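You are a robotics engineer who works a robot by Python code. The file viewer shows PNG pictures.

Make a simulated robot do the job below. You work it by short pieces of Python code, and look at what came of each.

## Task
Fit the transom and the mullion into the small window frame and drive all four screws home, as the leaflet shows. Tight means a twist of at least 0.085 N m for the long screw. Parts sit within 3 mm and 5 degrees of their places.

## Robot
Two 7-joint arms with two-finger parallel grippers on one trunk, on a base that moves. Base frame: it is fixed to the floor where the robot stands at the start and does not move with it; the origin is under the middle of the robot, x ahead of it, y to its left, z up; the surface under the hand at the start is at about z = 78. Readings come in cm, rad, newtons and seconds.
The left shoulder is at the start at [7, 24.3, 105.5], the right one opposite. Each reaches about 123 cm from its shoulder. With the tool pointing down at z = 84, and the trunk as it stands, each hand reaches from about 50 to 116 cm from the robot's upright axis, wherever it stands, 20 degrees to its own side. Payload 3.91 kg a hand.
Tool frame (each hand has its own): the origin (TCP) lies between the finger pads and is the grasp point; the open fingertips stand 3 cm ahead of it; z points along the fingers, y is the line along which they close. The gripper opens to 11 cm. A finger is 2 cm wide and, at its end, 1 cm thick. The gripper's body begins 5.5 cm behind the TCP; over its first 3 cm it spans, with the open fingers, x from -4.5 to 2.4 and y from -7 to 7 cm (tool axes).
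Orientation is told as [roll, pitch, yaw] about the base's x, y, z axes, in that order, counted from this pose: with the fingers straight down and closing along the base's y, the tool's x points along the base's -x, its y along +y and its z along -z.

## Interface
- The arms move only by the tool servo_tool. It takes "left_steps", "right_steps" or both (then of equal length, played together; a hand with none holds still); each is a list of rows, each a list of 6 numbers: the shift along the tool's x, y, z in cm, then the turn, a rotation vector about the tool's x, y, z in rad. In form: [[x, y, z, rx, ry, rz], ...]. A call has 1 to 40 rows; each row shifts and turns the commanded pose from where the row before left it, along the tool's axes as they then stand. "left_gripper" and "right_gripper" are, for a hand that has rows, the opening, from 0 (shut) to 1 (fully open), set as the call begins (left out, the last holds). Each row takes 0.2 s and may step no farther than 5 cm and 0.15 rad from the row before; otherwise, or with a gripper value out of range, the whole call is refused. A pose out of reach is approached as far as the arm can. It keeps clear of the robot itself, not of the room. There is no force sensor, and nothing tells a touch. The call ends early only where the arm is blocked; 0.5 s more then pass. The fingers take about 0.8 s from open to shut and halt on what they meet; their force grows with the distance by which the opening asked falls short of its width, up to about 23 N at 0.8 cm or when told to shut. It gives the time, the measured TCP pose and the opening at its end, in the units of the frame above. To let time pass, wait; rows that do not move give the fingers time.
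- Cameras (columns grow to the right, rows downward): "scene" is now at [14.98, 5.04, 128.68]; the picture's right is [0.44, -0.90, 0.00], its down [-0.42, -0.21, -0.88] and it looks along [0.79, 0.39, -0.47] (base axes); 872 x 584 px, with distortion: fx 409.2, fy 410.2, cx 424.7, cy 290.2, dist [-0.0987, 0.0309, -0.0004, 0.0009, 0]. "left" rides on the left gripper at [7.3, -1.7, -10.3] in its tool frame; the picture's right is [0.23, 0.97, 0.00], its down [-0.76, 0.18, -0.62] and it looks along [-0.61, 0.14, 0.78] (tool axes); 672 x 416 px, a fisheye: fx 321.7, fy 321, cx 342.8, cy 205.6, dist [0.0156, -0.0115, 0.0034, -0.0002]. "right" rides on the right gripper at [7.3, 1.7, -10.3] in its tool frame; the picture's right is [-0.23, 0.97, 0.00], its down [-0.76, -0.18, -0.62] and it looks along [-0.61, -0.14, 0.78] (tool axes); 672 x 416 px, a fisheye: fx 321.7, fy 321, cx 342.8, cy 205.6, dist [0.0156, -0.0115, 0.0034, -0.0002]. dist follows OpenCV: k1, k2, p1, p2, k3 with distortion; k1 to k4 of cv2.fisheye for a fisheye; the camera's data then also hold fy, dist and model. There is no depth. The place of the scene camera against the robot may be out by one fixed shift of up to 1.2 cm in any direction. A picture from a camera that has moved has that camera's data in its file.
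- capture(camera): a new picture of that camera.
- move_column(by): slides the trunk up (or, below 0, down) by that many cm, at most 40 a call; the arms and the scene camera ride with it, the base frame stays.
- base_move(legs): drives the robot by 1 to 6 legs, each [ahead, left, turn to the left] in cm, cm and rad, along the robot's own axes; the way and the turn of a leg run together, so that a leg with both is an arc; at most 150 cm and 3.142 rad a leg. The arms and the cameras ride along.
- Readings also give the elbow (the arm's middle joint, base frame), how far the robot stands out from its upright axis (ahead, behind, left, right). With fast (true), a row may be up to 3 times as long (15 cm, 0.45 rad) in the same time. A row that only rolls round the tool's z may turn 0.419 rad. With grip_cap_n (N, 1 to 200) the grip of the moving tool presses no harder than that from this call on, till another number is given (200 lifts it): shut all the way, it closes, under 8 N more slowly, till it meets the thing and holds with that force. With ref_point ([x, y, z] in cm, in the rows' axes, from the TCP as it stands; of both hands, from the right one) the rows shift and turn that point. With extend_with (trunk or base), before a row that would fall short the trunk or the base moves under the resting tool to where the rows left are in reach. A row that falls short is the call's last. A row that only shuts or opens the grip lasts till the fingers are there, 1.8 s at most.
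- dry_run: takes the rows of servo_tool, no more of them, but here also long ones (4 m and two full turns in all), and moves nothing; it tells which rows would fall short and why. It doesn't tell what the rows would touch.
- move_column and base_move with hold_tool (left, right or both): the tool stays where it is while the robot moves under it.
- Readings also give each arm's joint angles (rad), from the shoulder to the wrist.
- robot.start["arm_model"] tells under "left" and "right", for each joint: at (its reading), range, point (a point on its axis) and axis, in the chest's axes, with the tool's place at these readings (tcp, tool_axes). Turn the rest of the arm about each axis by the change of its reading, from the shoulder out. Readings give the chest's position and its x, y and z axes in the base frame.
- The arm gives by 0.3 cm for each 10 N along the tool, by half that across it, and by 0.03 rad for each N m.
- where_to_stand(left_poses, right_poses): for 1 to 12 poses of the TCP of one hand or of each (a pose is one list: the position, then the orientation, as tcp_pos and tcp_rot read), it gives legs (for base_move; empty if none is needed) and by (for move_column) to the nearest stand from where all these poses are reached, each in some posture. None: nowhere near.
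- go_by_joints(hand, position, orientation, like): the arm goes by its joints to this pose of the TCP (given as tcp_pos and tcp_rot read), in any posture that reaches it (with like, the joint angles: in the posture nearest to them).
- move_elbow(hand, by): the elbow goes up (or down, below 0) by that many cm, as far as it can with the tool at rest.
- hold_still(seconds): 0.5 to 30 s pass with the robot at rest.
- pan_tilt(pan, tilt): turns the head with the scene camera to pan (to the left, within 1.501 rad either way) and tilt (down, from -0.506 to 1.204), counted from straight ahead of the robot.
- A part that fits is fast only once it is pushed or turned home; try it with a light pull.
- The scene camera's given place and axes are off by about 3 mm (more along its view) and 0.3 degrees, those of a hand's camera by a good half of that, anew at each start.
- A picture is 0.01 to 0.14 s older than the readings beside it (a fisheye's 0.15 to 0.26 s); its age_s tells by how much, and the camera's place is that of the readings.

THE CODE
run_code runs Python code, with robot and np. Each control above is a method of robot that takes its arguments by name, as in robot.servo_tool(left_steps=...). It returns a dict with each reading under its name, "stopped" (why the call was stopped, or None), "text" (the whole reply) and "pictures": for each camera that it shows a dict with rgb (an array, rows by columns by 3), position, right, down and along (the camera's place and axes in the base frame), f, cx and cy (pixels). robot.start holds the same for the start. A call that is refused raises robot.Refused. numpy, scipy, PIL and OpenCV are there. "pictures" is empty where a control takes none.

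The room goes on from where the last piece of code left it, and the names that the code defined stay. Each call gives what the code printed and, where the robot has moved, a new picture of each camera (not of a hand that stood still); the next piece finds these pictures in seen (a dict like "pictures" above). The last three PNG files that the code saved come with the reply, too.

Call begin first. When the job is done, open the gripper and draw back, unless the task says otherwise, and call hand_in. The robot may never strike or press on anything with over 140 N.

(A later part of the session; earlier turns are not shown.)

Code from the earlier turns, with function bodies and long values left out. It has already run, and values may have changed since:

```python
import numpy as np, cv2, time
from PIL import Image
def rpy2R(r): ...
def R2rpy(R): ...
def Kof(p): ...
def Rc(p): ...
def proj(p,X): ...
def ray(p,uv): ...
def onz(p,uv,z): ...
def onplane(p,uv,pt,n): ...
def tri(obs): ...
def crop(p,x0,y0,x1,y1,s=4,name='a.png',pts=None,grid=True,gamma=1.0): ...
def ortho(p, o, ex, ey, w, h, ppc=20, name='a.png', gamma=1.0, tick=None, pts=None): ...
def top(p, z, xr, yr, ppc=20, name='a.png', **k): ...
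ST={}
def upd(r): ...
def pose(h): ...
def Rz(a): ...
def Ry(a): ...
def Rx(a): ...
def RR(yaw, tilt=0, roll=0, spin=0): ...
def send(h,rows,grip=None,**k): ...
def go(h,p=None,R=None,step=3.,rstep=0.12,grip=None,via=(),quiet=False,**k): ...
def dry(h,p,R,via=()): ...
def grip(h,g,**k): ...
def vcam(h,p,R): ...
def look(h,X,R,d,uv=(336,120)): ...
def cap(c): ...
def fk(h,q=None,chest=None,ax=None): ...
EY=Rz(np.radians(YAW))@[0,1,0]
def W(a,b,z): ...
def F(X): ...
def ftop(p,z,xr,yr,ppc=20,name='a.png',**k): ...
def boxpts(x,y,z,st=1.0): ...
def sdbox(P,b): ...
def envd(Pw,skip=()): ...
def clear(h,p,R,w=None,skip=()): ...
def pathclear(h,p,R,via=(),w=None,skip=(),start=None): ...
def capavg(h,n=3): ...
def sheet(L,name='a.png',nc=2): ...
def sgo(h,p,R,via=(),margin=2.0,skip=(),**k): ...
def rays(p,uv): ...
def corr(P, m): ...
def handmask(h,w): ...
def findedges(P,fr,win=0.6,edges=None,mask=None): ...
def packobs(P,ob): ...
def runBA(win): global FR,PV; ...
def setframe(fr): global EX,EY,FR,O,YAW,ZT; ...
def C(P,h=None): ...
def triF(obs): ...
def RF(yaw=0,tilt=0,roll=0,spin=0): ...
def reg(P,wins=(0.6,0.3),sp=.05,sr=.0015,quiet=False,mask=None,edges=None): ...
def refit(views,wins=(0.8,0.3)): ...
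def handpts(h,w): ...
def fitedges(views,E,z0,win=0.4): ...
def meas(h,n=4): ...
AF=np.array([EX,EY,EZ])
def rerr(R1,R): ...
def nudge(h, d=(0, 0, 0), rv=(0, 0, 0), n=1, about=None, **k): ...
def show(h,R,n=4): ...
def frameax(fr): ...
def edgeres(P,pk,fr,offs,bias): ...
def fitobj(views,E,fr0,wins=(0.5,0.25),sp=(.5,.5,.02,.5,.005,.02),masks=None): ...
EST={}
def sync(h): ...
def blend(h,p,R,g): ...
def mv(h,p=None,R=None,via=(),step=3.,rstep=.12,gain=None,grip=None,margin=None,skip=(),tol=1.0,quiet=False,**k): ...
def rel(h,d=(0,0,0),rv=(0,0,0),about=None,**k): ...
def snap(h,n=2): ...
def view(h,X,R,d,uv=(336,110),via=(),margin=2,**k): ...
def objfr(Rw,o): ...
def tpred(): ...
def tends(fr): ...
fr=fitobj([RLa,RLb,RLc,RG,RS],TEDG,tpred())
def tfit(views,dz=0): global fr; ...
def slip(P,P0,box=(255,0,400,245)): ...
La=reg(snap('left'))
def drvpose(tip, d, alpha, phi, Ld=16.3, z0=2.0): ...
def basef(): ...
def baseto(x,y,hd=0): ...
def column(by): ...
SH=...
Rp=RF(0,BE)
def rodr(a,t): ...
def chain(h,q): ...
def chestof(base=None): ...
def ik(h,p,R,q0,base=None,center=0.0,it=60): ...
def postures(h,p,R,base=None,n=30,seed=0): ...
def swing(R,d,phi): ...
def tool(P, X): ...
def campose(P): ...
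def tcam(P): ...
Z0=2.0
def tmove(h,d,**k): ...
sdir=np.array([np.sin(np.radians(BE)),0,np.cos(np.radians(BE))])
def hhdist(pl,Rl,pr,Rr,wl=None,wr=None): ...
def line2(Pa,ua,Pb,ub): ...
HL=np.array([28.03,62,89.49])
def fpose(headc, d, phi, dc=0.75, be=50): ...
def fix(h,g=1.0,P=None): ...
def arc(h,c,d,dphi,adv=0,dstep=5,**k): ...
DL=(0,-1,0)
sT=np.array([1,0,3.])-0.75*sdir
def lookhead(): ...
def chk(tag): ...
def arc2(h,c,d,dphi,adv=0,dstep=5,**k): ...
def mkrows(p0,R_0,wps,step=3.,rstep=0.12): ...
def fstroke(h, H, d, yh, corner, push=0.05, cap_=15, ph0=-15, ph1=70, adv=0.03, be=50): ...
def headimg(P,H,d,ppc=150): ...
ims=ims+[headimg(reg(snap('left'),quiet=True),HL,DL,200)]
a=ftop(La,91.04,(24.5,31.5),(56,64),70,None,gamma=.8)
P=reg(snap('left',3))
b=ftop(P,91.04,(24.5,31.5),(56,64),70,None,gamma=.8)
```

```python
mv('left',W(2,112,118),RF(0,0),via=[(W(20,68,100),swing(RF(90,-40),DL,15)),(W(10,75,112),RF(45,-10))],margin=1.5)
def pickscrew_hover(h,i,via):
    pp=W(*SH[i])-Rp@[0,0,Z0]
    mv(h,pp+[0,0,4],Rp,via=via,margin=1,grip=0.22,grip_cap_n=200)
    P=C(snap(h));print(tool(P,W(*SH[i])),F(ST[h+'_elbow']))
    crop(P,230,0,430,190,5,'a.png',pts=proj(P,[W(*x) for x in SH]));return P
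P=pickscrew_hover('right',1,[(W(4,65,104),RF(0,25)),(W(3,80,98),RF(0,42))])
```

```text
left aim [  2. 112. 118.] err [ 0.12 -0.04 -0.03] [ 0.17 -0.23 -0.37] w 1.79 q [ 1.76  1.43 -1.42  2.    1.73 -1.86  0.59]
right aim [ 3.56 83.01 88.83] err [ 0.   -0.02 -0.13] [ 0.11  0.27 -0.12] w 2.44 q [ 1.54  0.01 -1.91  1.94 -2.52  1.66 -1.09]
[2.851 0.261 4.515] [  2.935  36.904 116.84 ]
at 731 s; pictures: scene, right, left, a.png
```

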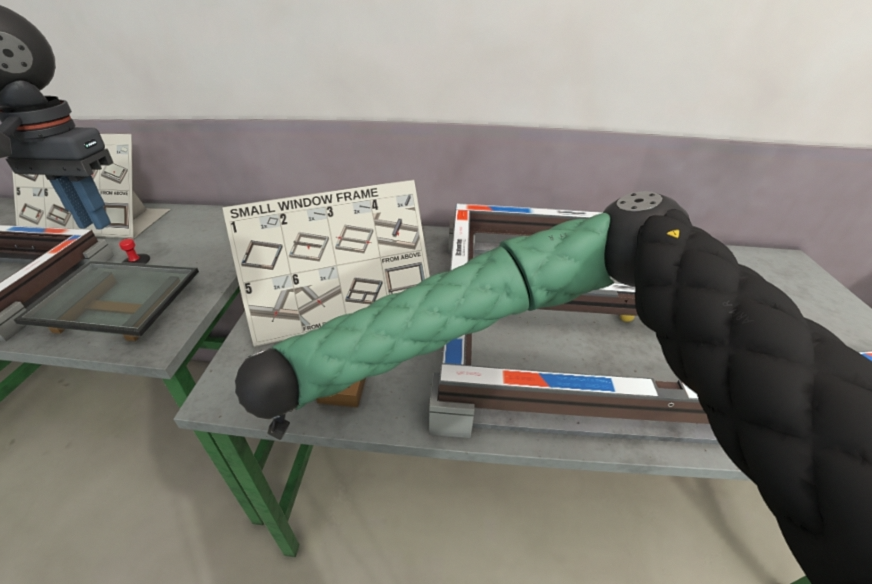

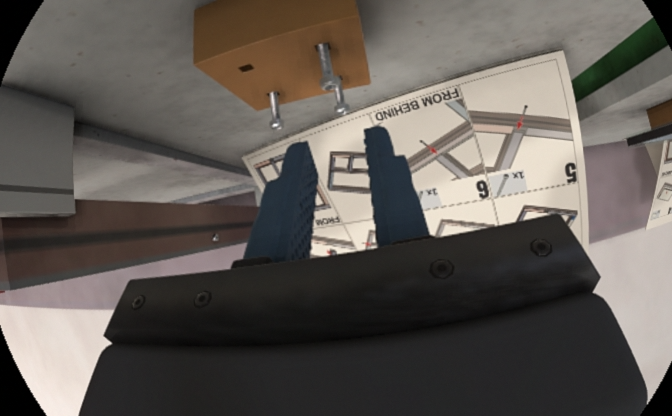

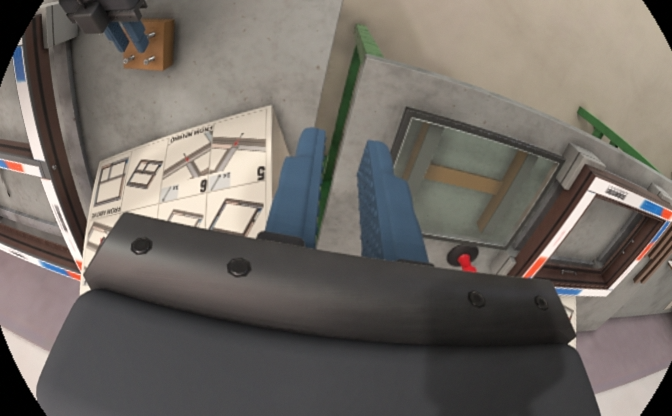

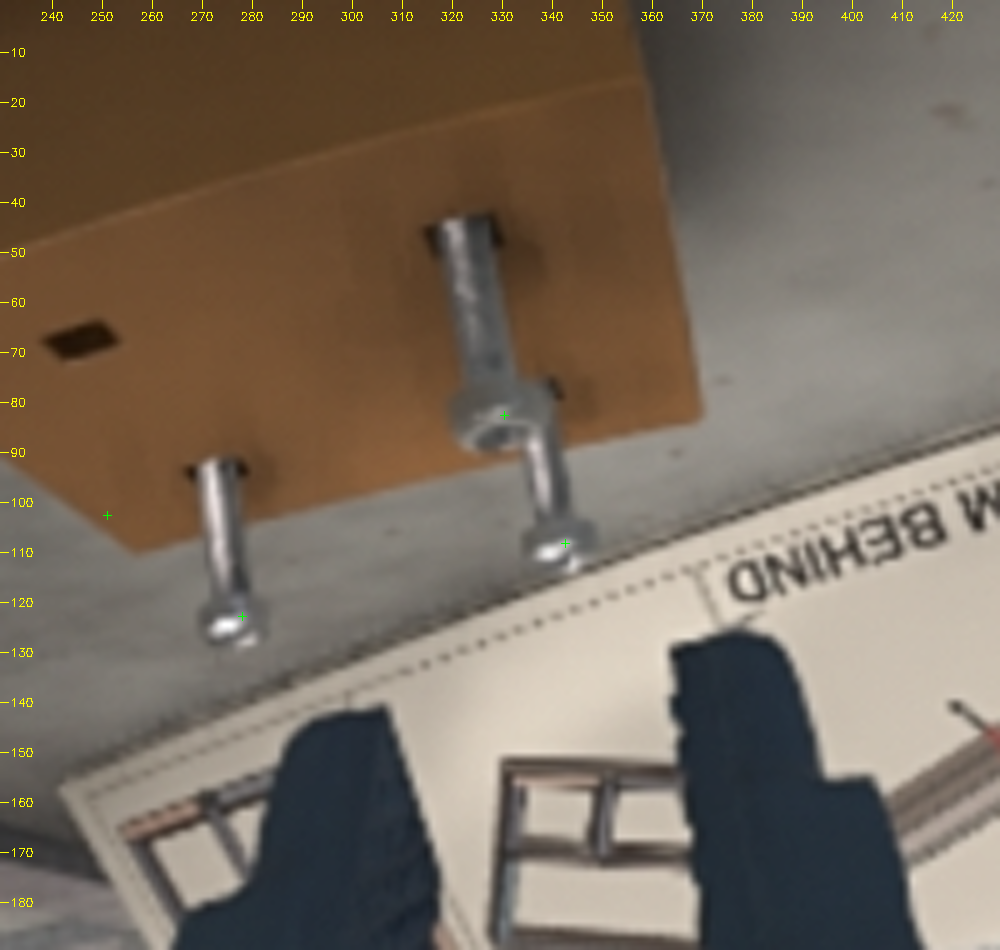

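```python
def pickscrew(h,i,P):
    d=tool(P,W(*SH[i]))-sT;tmove(h,d,step=.8)
    P=C(snap(h));print(tool(P,W(*SH[i]))-sT)
    grip(h,0.0,grip_cap_n=22)
    P0=C(snap(h));rel(h,(0,0,1),step=.4);rel(h,(0,0,6),step=1)
    P2=C(snap(h));print(ST[h+'_grip_width'])
    Image.fromarray(np.hstack([crop(q,285,20,395,200,4,None,gamma=.7) for q in(P,P0,P2)])).save('a.png');return P2
P2=pickscrew('right',1,P)
```

```text
right aim [ 3.53 83.26 85.63] err [ 0.04 -0.11 -0.15] [ 0.06  0.13 -0.18] w 2.44 q [ 1.51 -0.   -1.94  1.91 -2.56  1.64 -1.07]
[-0.049 -0.105  0.006]
right width 0.8
right aim [ 3.53 83.26 86.63] err [-0.05 -0.12 -0.17] [-0.02  0.25 -0.15] w 0.8 q [ 1.52 -0.   -1.93  1.92 -2.54  1.64 -1.07]
right aim [ 3.53 83.26 92.63] err [-0.1  -0.02 -0.26] [-0.02  0.25 -0.03] w 0.8 q [ 1.58  0.01 -1.86  1.96 -2.47  1.68 -1.11]
0.8
at 737 s; pictures: scene, right, a.png
```

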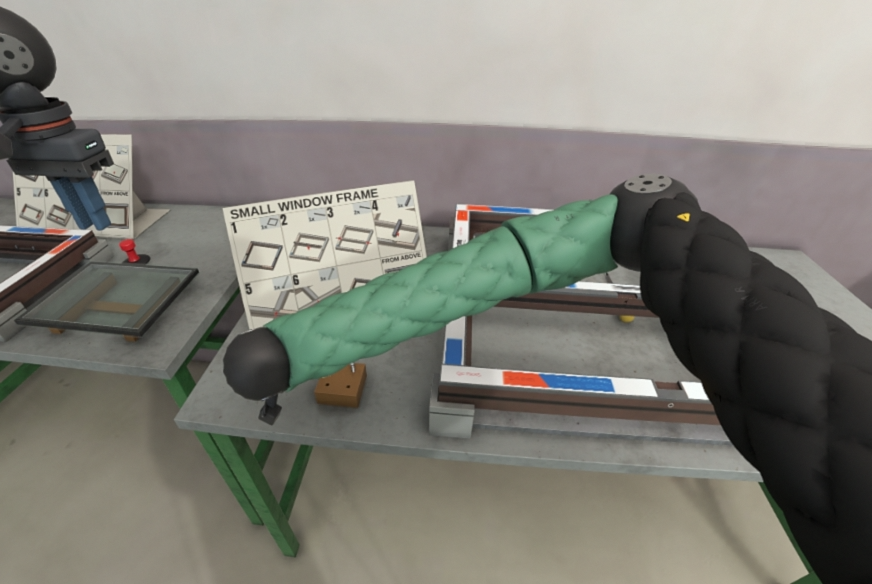

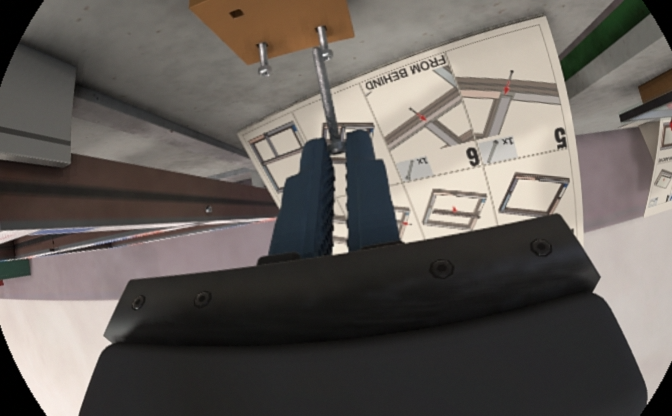

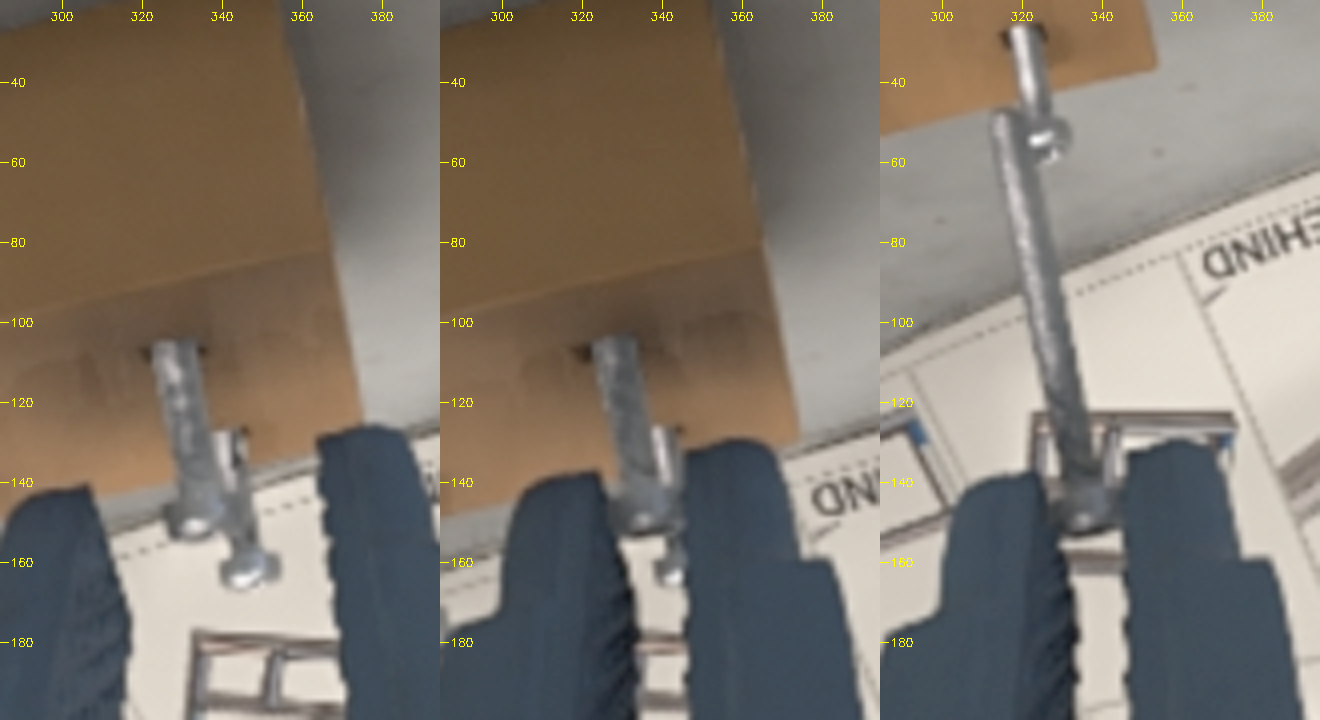

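```python
mv('right',W(8,40,112),RF(-45,-10),via=[(W(3,75,104),RF(0,30))],margin=2,step=2.5,rstep=.1)
mv('left',W(5,85,116),RF(0,0),margin=2)
upd(robot.pan_tilt(pan=-1.15,tilt=0.75));Sx=cap('scene')
Image.fromarray(Sx['rgb']).save('a.png')
upd(robot.pan_tilt(pan=-0.1,tilt=0.65))
```

```text
right aim [  8.  40. 112.] err [ 0.05 -0.04 -0.2 ] [-0.26  0.14 -0.13] w 0.8 q [ 1.58  0.88 -1.34  2.02 -1.31  1.71 -1.18]
left aim [  5.  85. 116.] err [ 0.3   0.08 -0.1 ] [ 0.17 -0.12 -0.37] w 1.79 q [ 1.73  1.04 -1.43  2.12  1.78 -1.76  1.1 ]
at 749 s; pictures: scene, right, left, a.png
```

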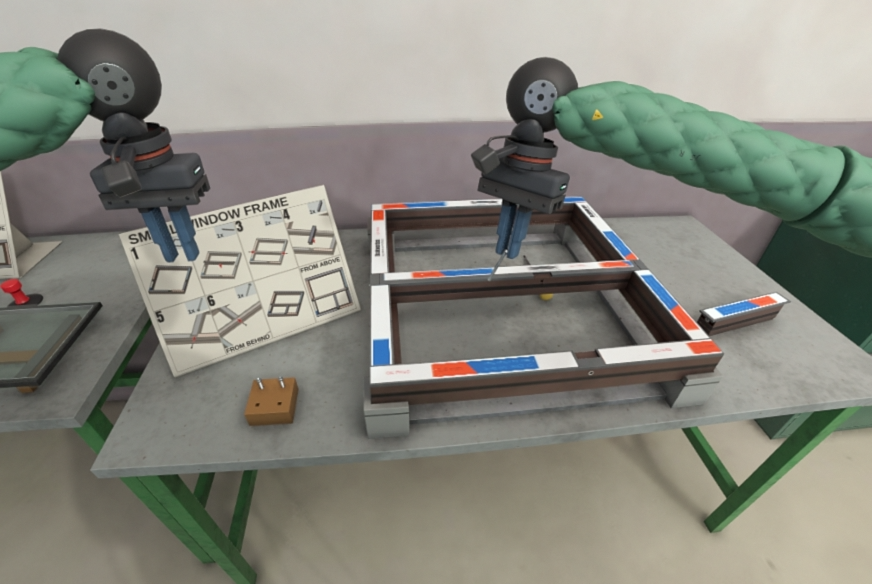

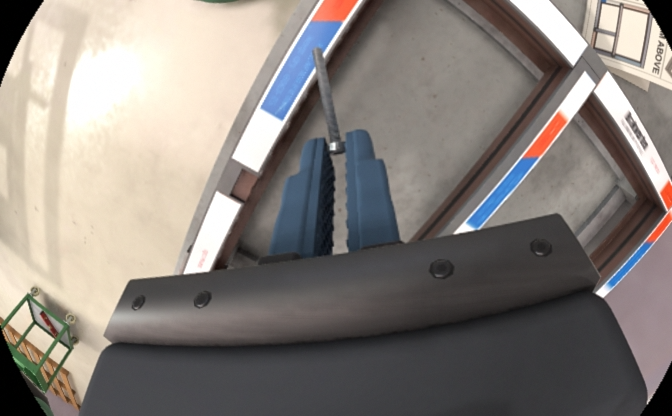

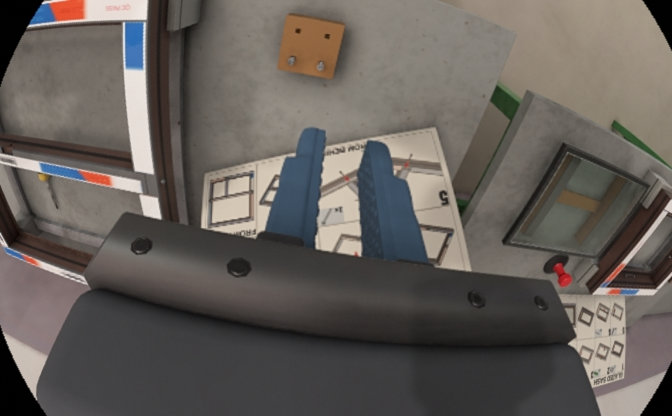

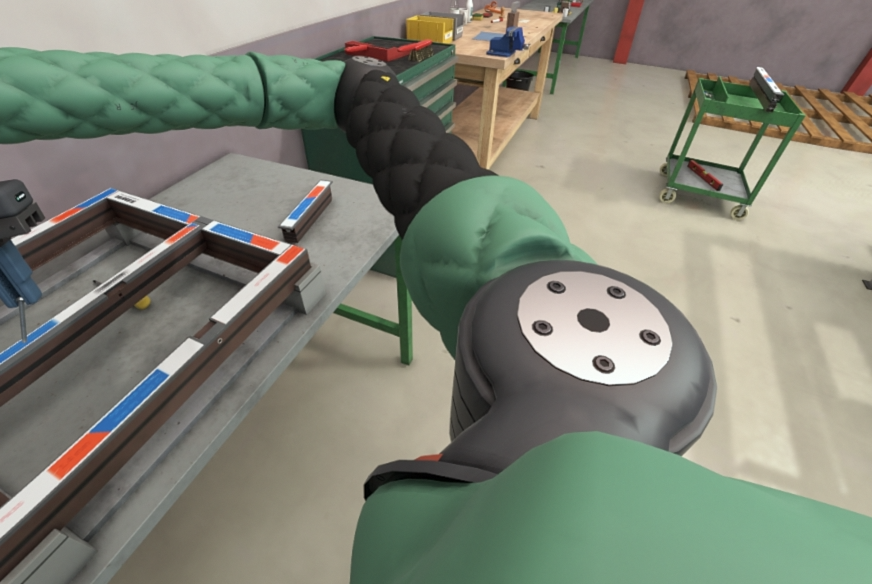

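```python
baseto(-56,8)
HR=np.array([28.0,0,89.49]);DR=(0,1,0)
for ph in(-90,-75,-60,-15,0,45,60,75,90):
    p,R=fpose(HR-[0,.5,0],DR,ph,.4);q,e,m,el=ik('right',p,R,ST['right_joint angles']);print(ph,clear('right',p,R,w=2)[1:3],q.round(2),round(e,2),round(m,2),el.round(0))
Ri=swing(RF(-90,-40),DR,0);tipT=sT+sdir*5.0;pi_=W(*(HR-[0,3,0]))-Ri@tipT
Ro=RF(0,52);po=look('left',W(28,-3,89.55),Ro,28,(336,95));print(F(po),clear('left',po,Ro),F(vcam('left',po,Ro)['position']))
for k in(0,3,7): print(hhdist(po,Ro,pi_+EY*k,Ri))
mv('right',pi_,Ri,via=[(pi_+[0,0,10],Ri)],margin=2,step=2,rstep=.08)
dry('left',po,Ro,[(W(8,15,108),RF(0,30))]);
```

```text
base [-55.833   7.809   0.088] L [  7.231  35.336 115.93 ] R [ 10.124  -9.959 111.89 ]
-90 [(0.1, 'body', 'mu'), (0.1, 'finger', 'rj')] [ 0.53  0.7  -0.79  1.87 -2.86  0.19 -1.  ] 0.0 0.0 [-25. -49.  84.]
-75 [(1.6, 'body', 'mu'), (2.4, 'cam', 'rj')] [ 0.75  0.81 -1.03  1.9  -2.77  0.34 -0.73] 0.0 0.1 [-20. -53.  92.]
-60 [(3.0, 'body', 'mu'), (5.4, 'cam', 'rj')] [ 0.94  0.85 -1.2   1.9  -2.43  0.46 -0.74] 0.0 0.43 [-17. -54.  98.]
-15 [(6.1, 'body', 'rj'), (10.7, 'wrist', 'rj')] [ 1.19  0.78 -1.32  1.71 -1.52  0.91 -0.88] 0.0 0.81 [-10. -52. 105.]
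0 [(7.4, 'body', 'rj'), (11.0, 'wrist', 'rj')] [ 1.23  0.73 -1.33  1.59 -1.32  1.08 -0.86] 0.0 0.92 [ -8. -50. 106.]
45 [(4.5, 'body', 'rj'), (5.9, 'cam', 'rj')] [ 1.28  0.55 -1.42  1.19 -0.81  1.58 -0.69] 0.0 0.43 [ -3. -42. 106.]
60 [(2.9, 'cam', 'rj'), (4.5, 'body', 'rj')] [ 1.28  0.49 -1.46  1.06 -0.64  1.72 -0.58] 0.0 0.28 [ -1. -39. 106.]
75 [(0.7, 'cam', 'rj'), (4.5, 'body', 'rj')] [ 1.27  0.44 -1.51  0.94 -0.46  1.85 -0.46] 0.0 0.16 [ -0. -36. 105.]
90 [(0.6, 'cam', 'rj'), (4.5, 'body', 'rj')] [ 1.26  0.4  -1.57  0.85 -0.26  1.95 -0.3 ] 0.0 0.06 [  0. -34. 104.]
[14.223 -2.723 98.147] [(4.5, 'finger', 'rj'), (5.6, 'cam', 'near'), (8.6, 'body', 'rj'), (10.6, 'wrist', 'near')] [ 1.599 -4.507 98.755]
[(8.7, 'finger', 'body'), (11.1, 'finger', 'finger')]
[(6.5, 'finger', 'body'), (9.9, 'finger', 'finger')]
[(5.1, 'finger', 'body'), (8.5, 'finger', 'wrist')]
right aim [28.   -9.94 91.15] err [ 0.01 -0.02  0.12] [-0.18  0.22 -0.03] w 0.8 q [ 1.23  0.83 -1.32  1.61 -1.25  1.12 -0.95]
every row is in reach
at 757 s; pictures: scene, right, left
```

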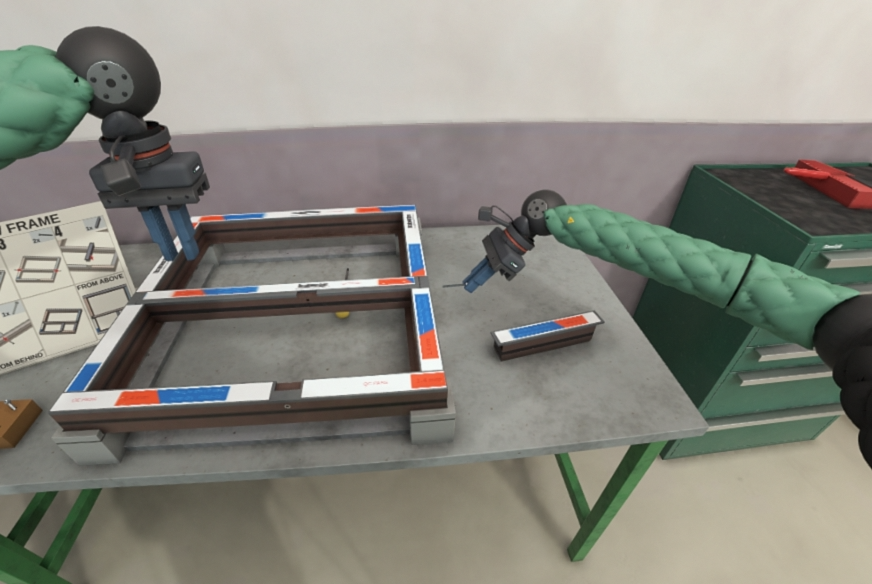

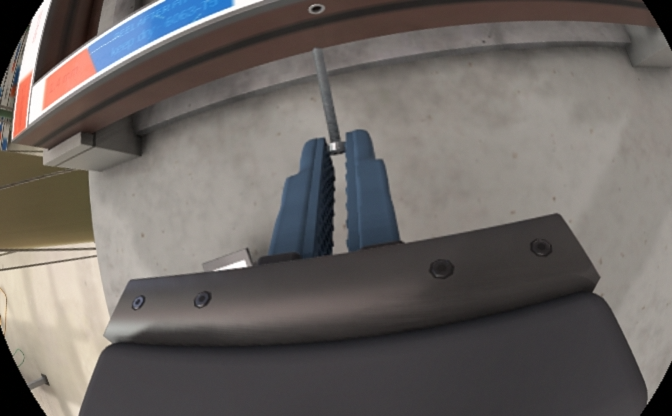

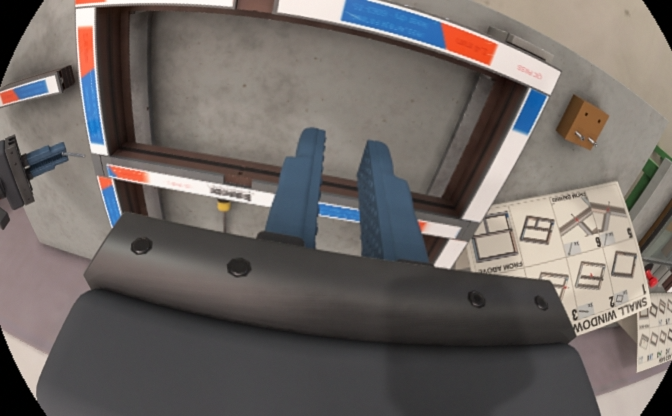

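```python
mv('left',po,Ro,via=[(W(8,15,108),RF(0,30)),(po+[0,0,4]+3*EY,Ro)],margin=2)
rel('right',(0,1.0,0),quiet=True)
Pl=reg(snap('left'));Pr=reg(snap('right'))
a=crop(Pr,285,10,360,160,7,None,gamma=.7,pts=proj(Pr,W(*HR)));b=crop(Pl,285,50,385,130,10,None,gamma=.7,pts=proj(Pl,W(*HR)))
Image.fromarray(a).save('a.png');Image.fromarray(b).save('b.png')
```

```text
left aim [14.22 -2.72 98.15] err [ 0.03 -0.24 -0.05] [ 0.11 -0.08 -0.06] w 1.79 q [ 1.54  0.33 -1.74  2.07  0.56 -1.62  1.79]
reg n 16 med 0.09 shift F [-0.01  0.   -0.13] turn [-0.05  0.24 -0.08]
reg n 8 med 0.05 shift F [0.02 0.03 0.03] turn [ 0.04 -0.02  0.  ]
at 763 s; pictures: scene, right, left, a.png, b.png
```

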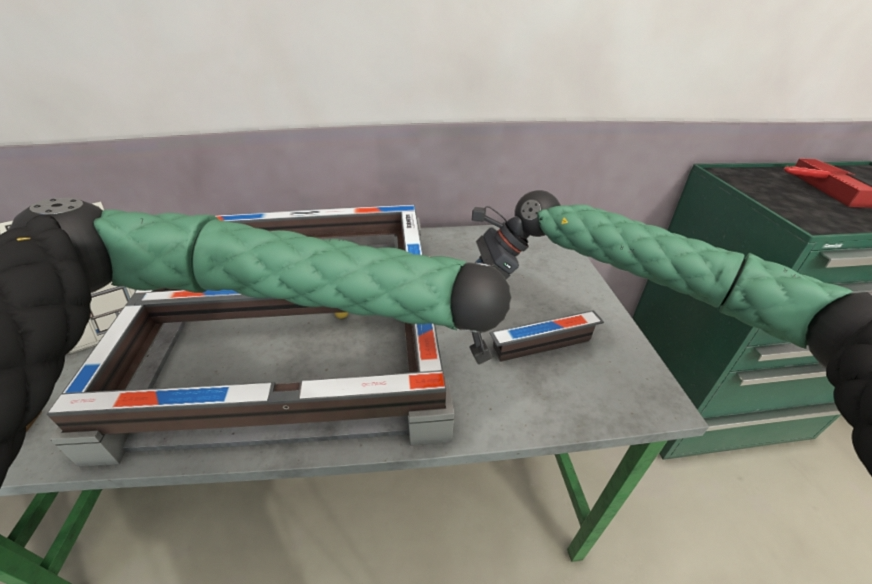

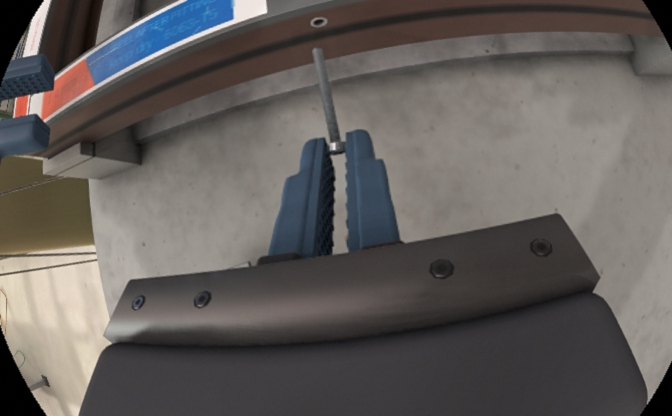

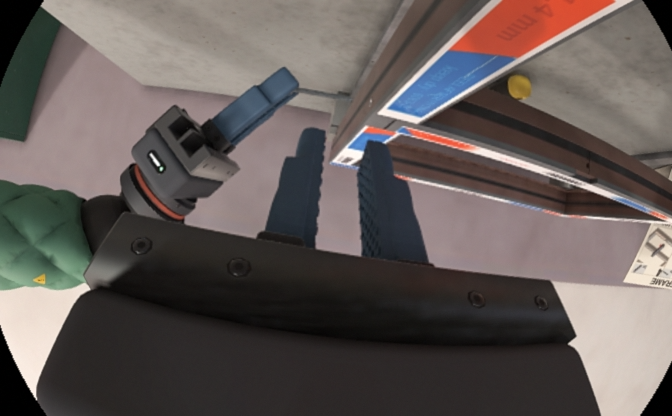

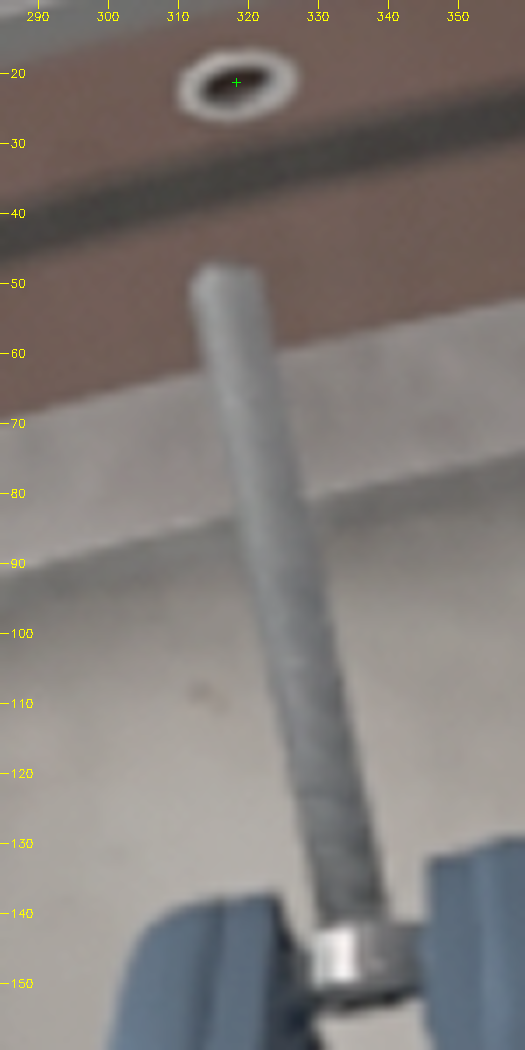

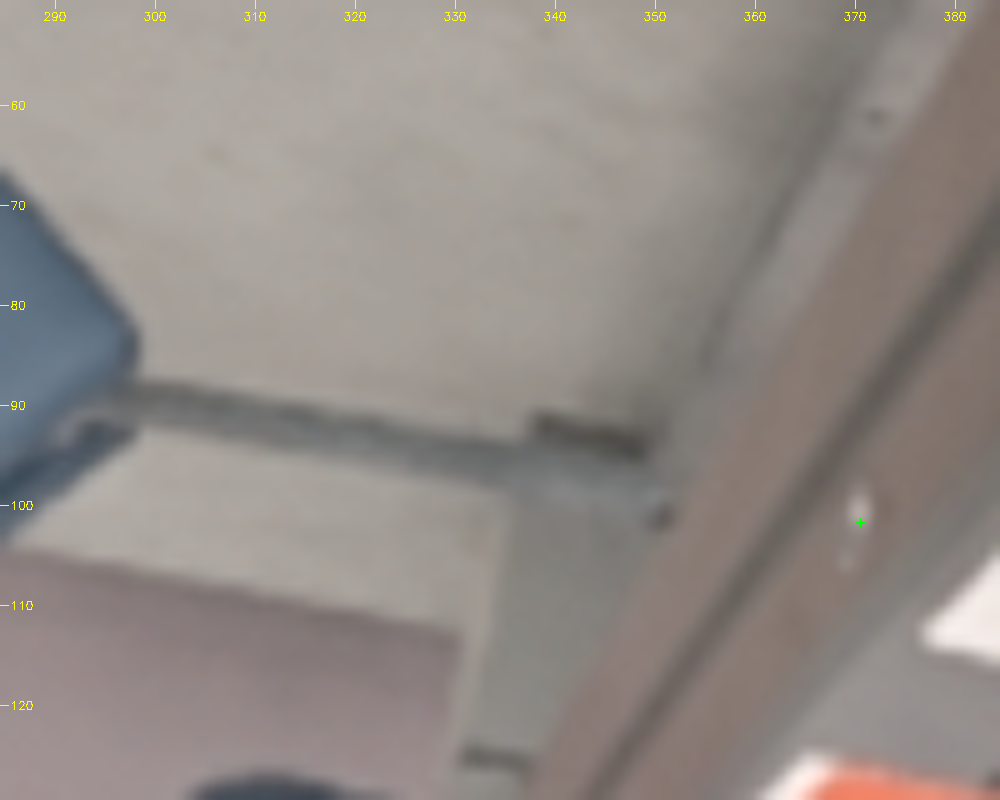

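```python
def align(h,Po,uo,Pb,ub,hole_o,hole_b,d,gap=.45):
    hole=triF([(Po,hole_o),(Pb,hole_b)])
    tip,dd=line2(Po,uo,Pb,ub);print('tip',F(tip),'dir',AF@dd)
    tipT=tool(Po,tip);dT=campose(Po)[1].T@dd;print('tool',tipT,dT)
    d=np.array(d,float);rv=np.degrees(np.cross(AF@dd,d));print('shift',hole-d*gap-F(tip),'turn',rv)
    rel(h,hole-d*gap-F(tip),rv,about=tip,step=.8)
    return hole,tipT,dT
hole,tipT,dT=align('right',Pr,[(316.3,48),(334.3,138)],Pl,[(332,95.6),(300,90.0)],(318.5,21.8),(369.9,102.3),DR)
Pl=reg(snap('left'));Pr=reg(snap('right'))
a=crop(Pr,292,20,342,90,12,None,gamma=.7);b=crop(Pl,325,70,385,140,12,None,gamma=.7)
Image.fromarray(np.hstack([a,b])).save('a.png')
p,R=campose(Pr);print(F(p+R@tipT),AF@R@dT)
```

```text
[28.012 -0.06  89.541] [array([-0. , -0.2]), array([-0.1, -0.1])]
tip [27.707 -1.751 89.772] dir [-0.025  1.    -0.018]
tool [ 4.471 -0.073  5.527] [ 0.754 -0.022  0.657]
shift [ 0.305  1.241 -0.232] turn [ 1.008  0.    -1.412]
right aim [28.13 -7.74 90.85] err [-0.14 -0.   -0.08] [0.11 0.26 0.18] w 0.8 q [ 1.22  0.81 -1.32  1.62 -1.27  1.08 -0.91]
reg n 16 med 0.11 shift F [-0.01 -0.01 -0.14] turn [-0.05  0.23 -0.1 ]
reg n 9 med 0.01 shift F [-0.02  0.02 -0.05] turn [-0.01  0.15 -0.07]
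[28.039 -0.604 89.662] [-0.001  1.     0.001]
at 764 s; pictures: scene, right, a.png
```

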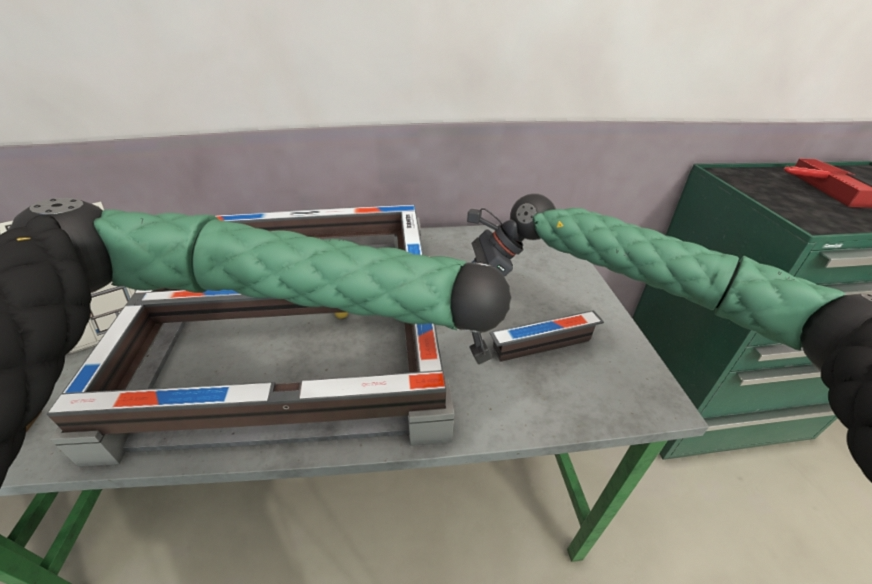

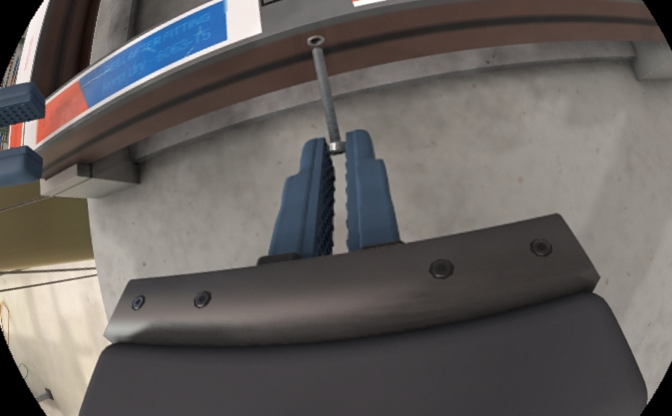

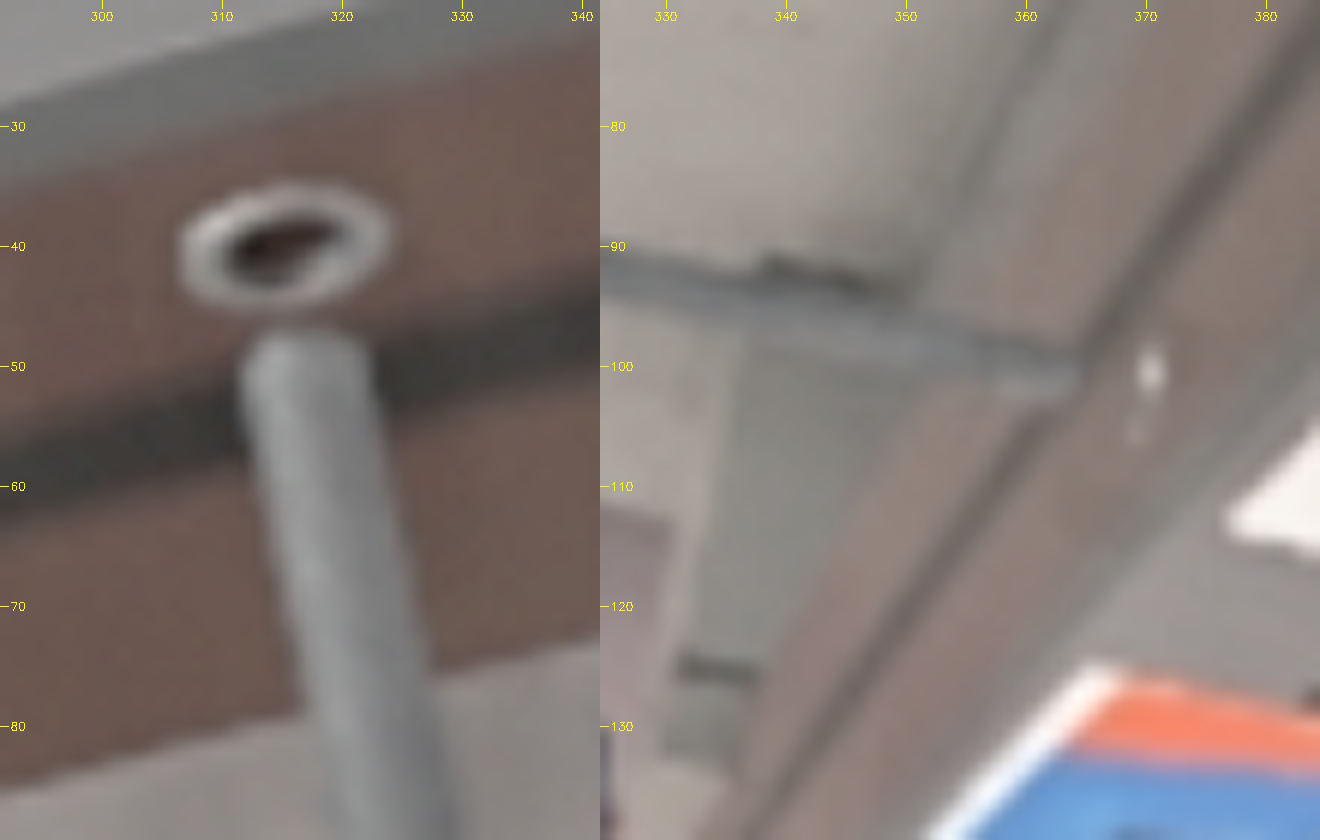

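```python
ims=[]
for dy in(.6,.5,1.5,1.5):
    rel('right',(0,dy,0),step=.25)
    Pl=snap('left');Pr=reg(snap('right'),quiet=True);p,R=campose(Pr);print(Pr['nobs'],F(p+R@tipT),F(p+R@[1,0,3]))
    ims.append(np.vstack([crop(Pr,300,35,360,165,5,None,gamma=.7),crop(Pl,320,75,380,120,5,None,gamma=.7)]))
    if len(ims)==2:
        a=Pr['rgb'][90:150,310:350].astype(float);print('change near the head',np.abs(a-Pprev['rgb'][90:150,310:350]).mean())
    Pprev=Pr
Image.fromarray(np.hstack(ims)).save('a.png')
```

```text
right aim [28.13 -7.14 90.85] err [-0.01  0.06  0.04] [0.11 0.22 0.14] w 0.8 q [ 1.22  0.8  -1.32  1.62 -1.28  1.08 -0.9 ]
13 [28.056  0.016 89.63 ] [28.032 -4.26  89.241]
right aim [28.13 -6.64 90.85] err [ 0.08  0.09 -0.02] [0.11 0.26 0.23] w 0.8 q [ 1.22  0.79 -1.32  1.62 -1.28  1.08 -0.89]
12 [28.154  0.496 89.648] [28.133 -3.781 89.267]
change near the head 9.835972222222223
right aim [28.13 -5.14 90.85] err [0.1  0.02 0.12] [0.11 0.26 0.18] w 0.8 q [ 1.23  0.78 -1.33  1.62 -1.29  1.07 -0.87]
18 [28.159  1.927 89.728] [28.138 -2.35  89.345]
right aim [28.13 -3.64 90.85] err [ 0.01 -0.09  0.01] [0.11 0.26 0.18] w 0.8 q [ 1.23  0.76 -1.33  1.62 -1.31  1.06 -0.85]
21 [28.076  3.449 89.682] [28.053 -0.829 89.308]
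at 774 s; pictures: scene, right, a.png
```

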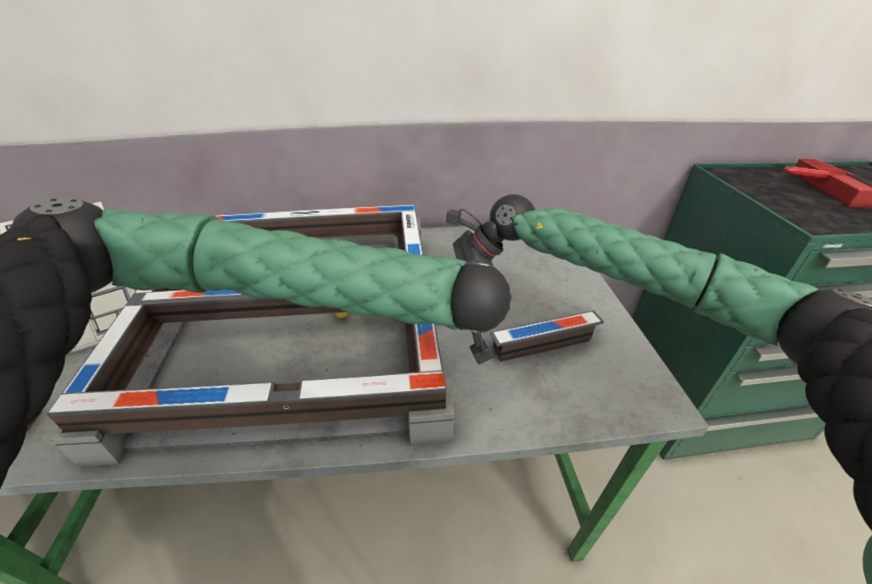

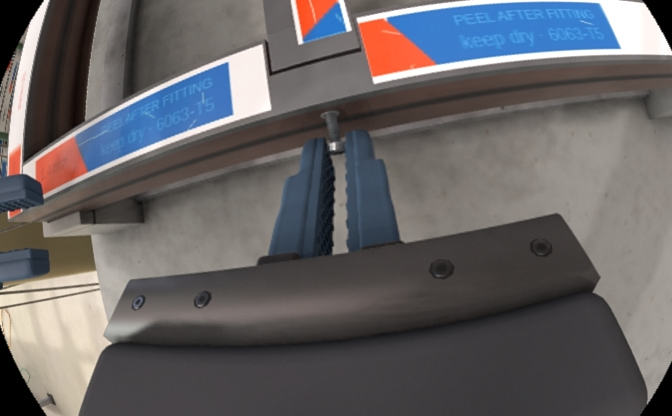

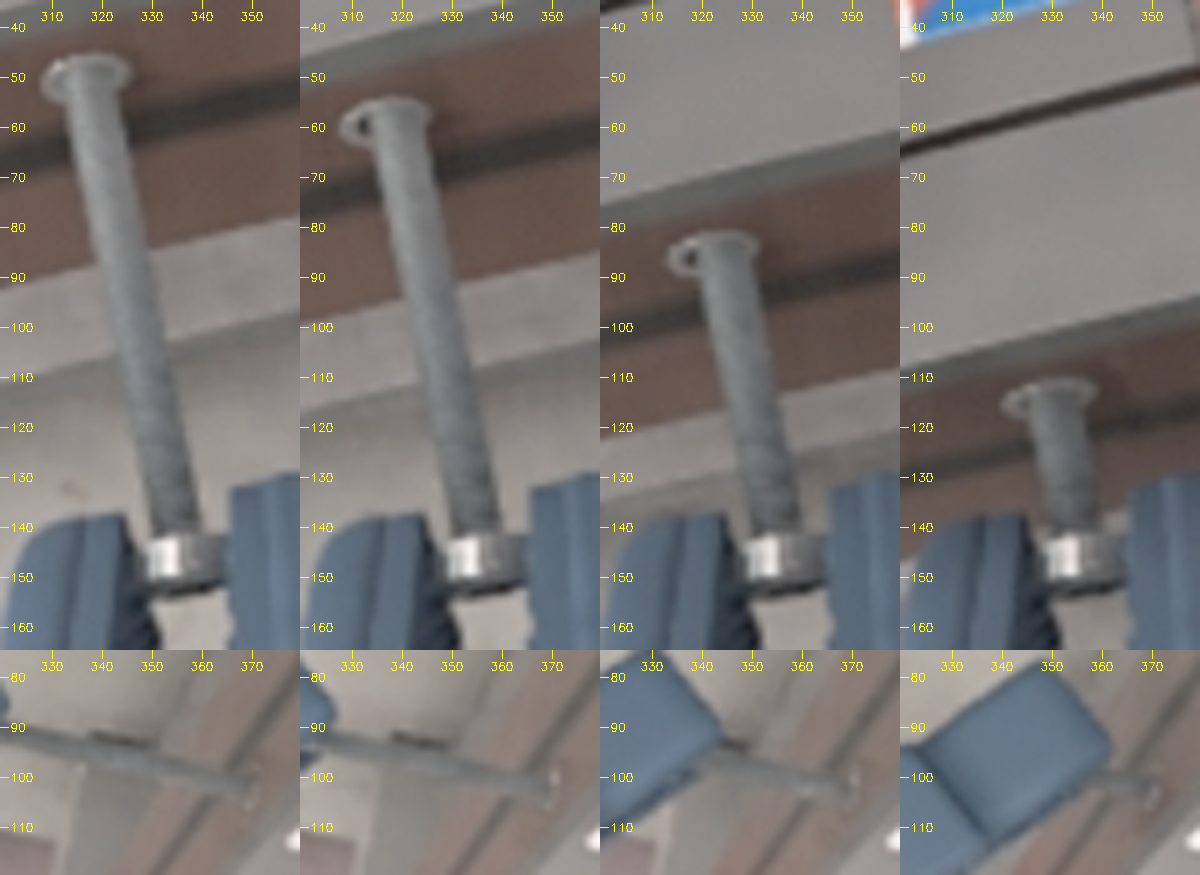

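```python
rel('right',(-.07,0,-.12),quiet=True)
rel('right',(0,.68,0),step=.15)
Pr=reg(snap('right'),quiet=True);p,R=campose(Pr);print(Pr['nobs'],F(p+R@tipT),F(p+R@[1,0,3]));ims=[headimg(Pr,HR,DR)]
grip('right',0.17,grip_cap_n=200)
rel('right',(0,-1.5,0.3),step=.4)
grip('right',0.0)
def pushhead(h,H,d,steps):
    for dy in steps:
        if dy: rel(h,np.array(d)*dy,step=.1,quiet=True)
        P=reg(snap(h),quiet=True);p,R=campose(P);print(P['nobs'],'corner',(F(p+R@[1,0,3])-H).round(2),'aim',(F(EST[h][0]+EST[h][1]@[1,0,3])-H).round(2));ims.append(headimg(P,H,d))
pushhead('right',HR,DR,(0,.4,.2,.15))
Image.fromarray(np.vstack([np.hstack(ims[:3]),np.hstack(ims[3:]+[ims[0]*0])])).save('a.png')
```

```text
right aim [28.06 -2.96 90.73] err [ 0.01 -0.02  0.12] [0.22 0.17 0.1 ] w 0.8 q [ 1.23  0.75 -1.33  1.62 -1.32  1.05 -0.84]
23 [28.014  4.192 89.584] [27.985 -0.084 89.191]
right width 1.91
right aim [28.06 -4.46 91.03] err [0.02 0.04 0.01] [ 0.39 -0.18  0.09] w 1.91 q [ 1.22  0.77 -1.32  1.62 -1.3   1.06 -0.86]
right width 0.0
21 corner [ 0.09 -1.6  -0.01] aim [ 0.13 -1.74 -0.07]
22 corner [ 0.01 -1.23 -0.03] aim [ 0.13 -1.34 -0.07]
21 corner [ 0.02 -1.06 -0.05] aim [ 0.13 -1.14 -0.07]
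21 corner [ 0.04 -0.95 -0.02] aim [ 0.13 -0.99 -0.07]
at 784 s; pictures: scene, right, a.png
```

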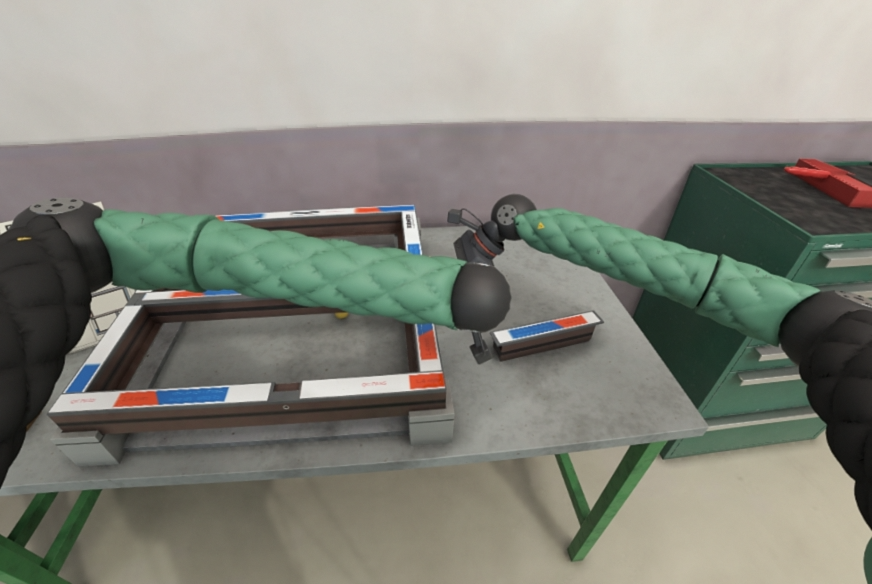

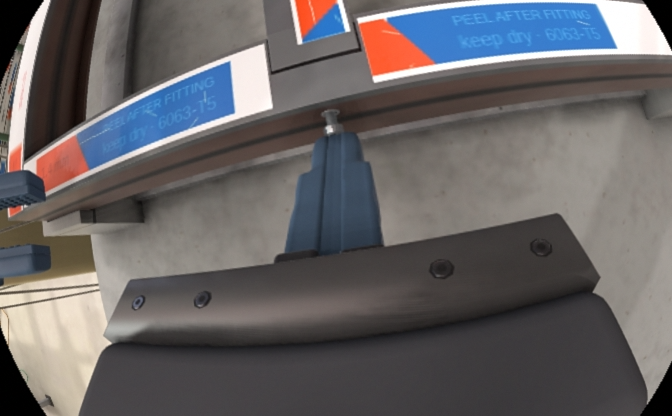

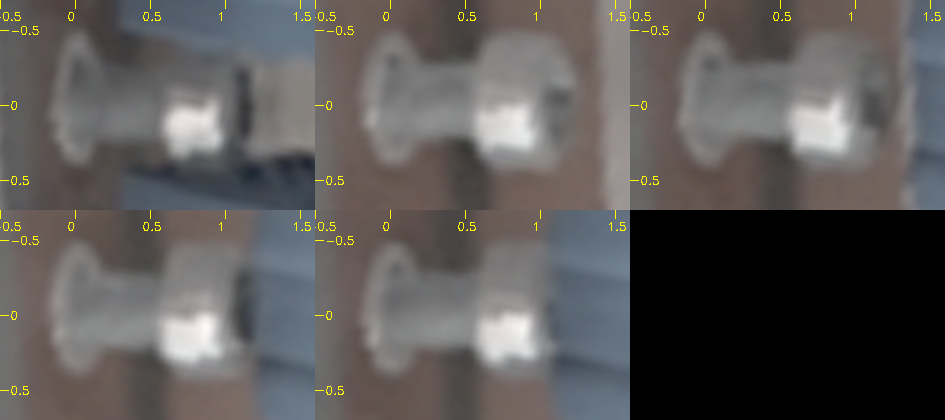

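```python
rel('right',(0,-1.0,0),step=.4,quiet=True);grip('right',0.17)
mv('left',W(5,25,108),RF(0,10),via=[(W(7,3,103),RF(0,45))],margin=2)
print(fix('right')[1:])
mv('right',*fpose(HR-[0,2,0],DR,0),gain=0,quiet=True);arc('right',W(*HR),DR,-65,quiet=True)
ims=[]
for i in range(6):
    P=fstroke('right',HR,DR,.85-.055*i,.25,cap_=20,push=.06,adv=.05,ph0=-65,ph1=60);ims.append(headimg(P,HR,DR));print(P['nobs'])
ims=ims[1:]+[headimg(reg(snap('right'),quiet=True),HR,DR)]
Image.fromarray(np.vstack([np.hstack(ims[:3]),np.hstack(ims[3:])])).save('a.png')
```

```text
right width 1.89
left aim [  5.  25. 108.] err [-0.06 -0.04  0.06] [ 0.    0.15 -0.26] w 1.79 q [ 1.62  0.91 -1.46  2.27  1.52 -1.63  1.35]
(array([-0.09,  0.17,  0.08]), array([ 0.41, -0.02,  0.12]))
stroke fix [ 0.06 -0.1  -0.11] w 0.81 0.81 end [ 0.14 -0.23  0.06] [-0.07 -0.18 -0.08]
19
stroke fix [-0.08 -0.06 -0.03] w 0.83 0.83 end [ 0.26 -0.08 -0.03] [-0.32 -0.13 -0.29]
19
stroke fix [0.06 0.04 0.05] w 0.8 0.8 end [ 0.13 -0.02  0.03] [-0.51  0.01 -0.23]
20
stroke fix [ 0.01 -0.04 -0.04] w 0.81 0.81 end [ 0.19 -0.08 -0.01] [ 0.1  -0.03 -0.23]
19
stroke fix [ 0.03  0.01 -0.03] w 0.79 0.79 end [ 0.09 -0.17  0.06] [ 0.17 -0.42 -0.27]
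19
stroke fix [ 0.02 -0.03  0.06] w 0.78 0.77 end [ 0.02 -0.03 -0.01] [ 0.06 -0.48 -0.3 ]
19
at 882 s; pictures: scene, right, left, a.png
```

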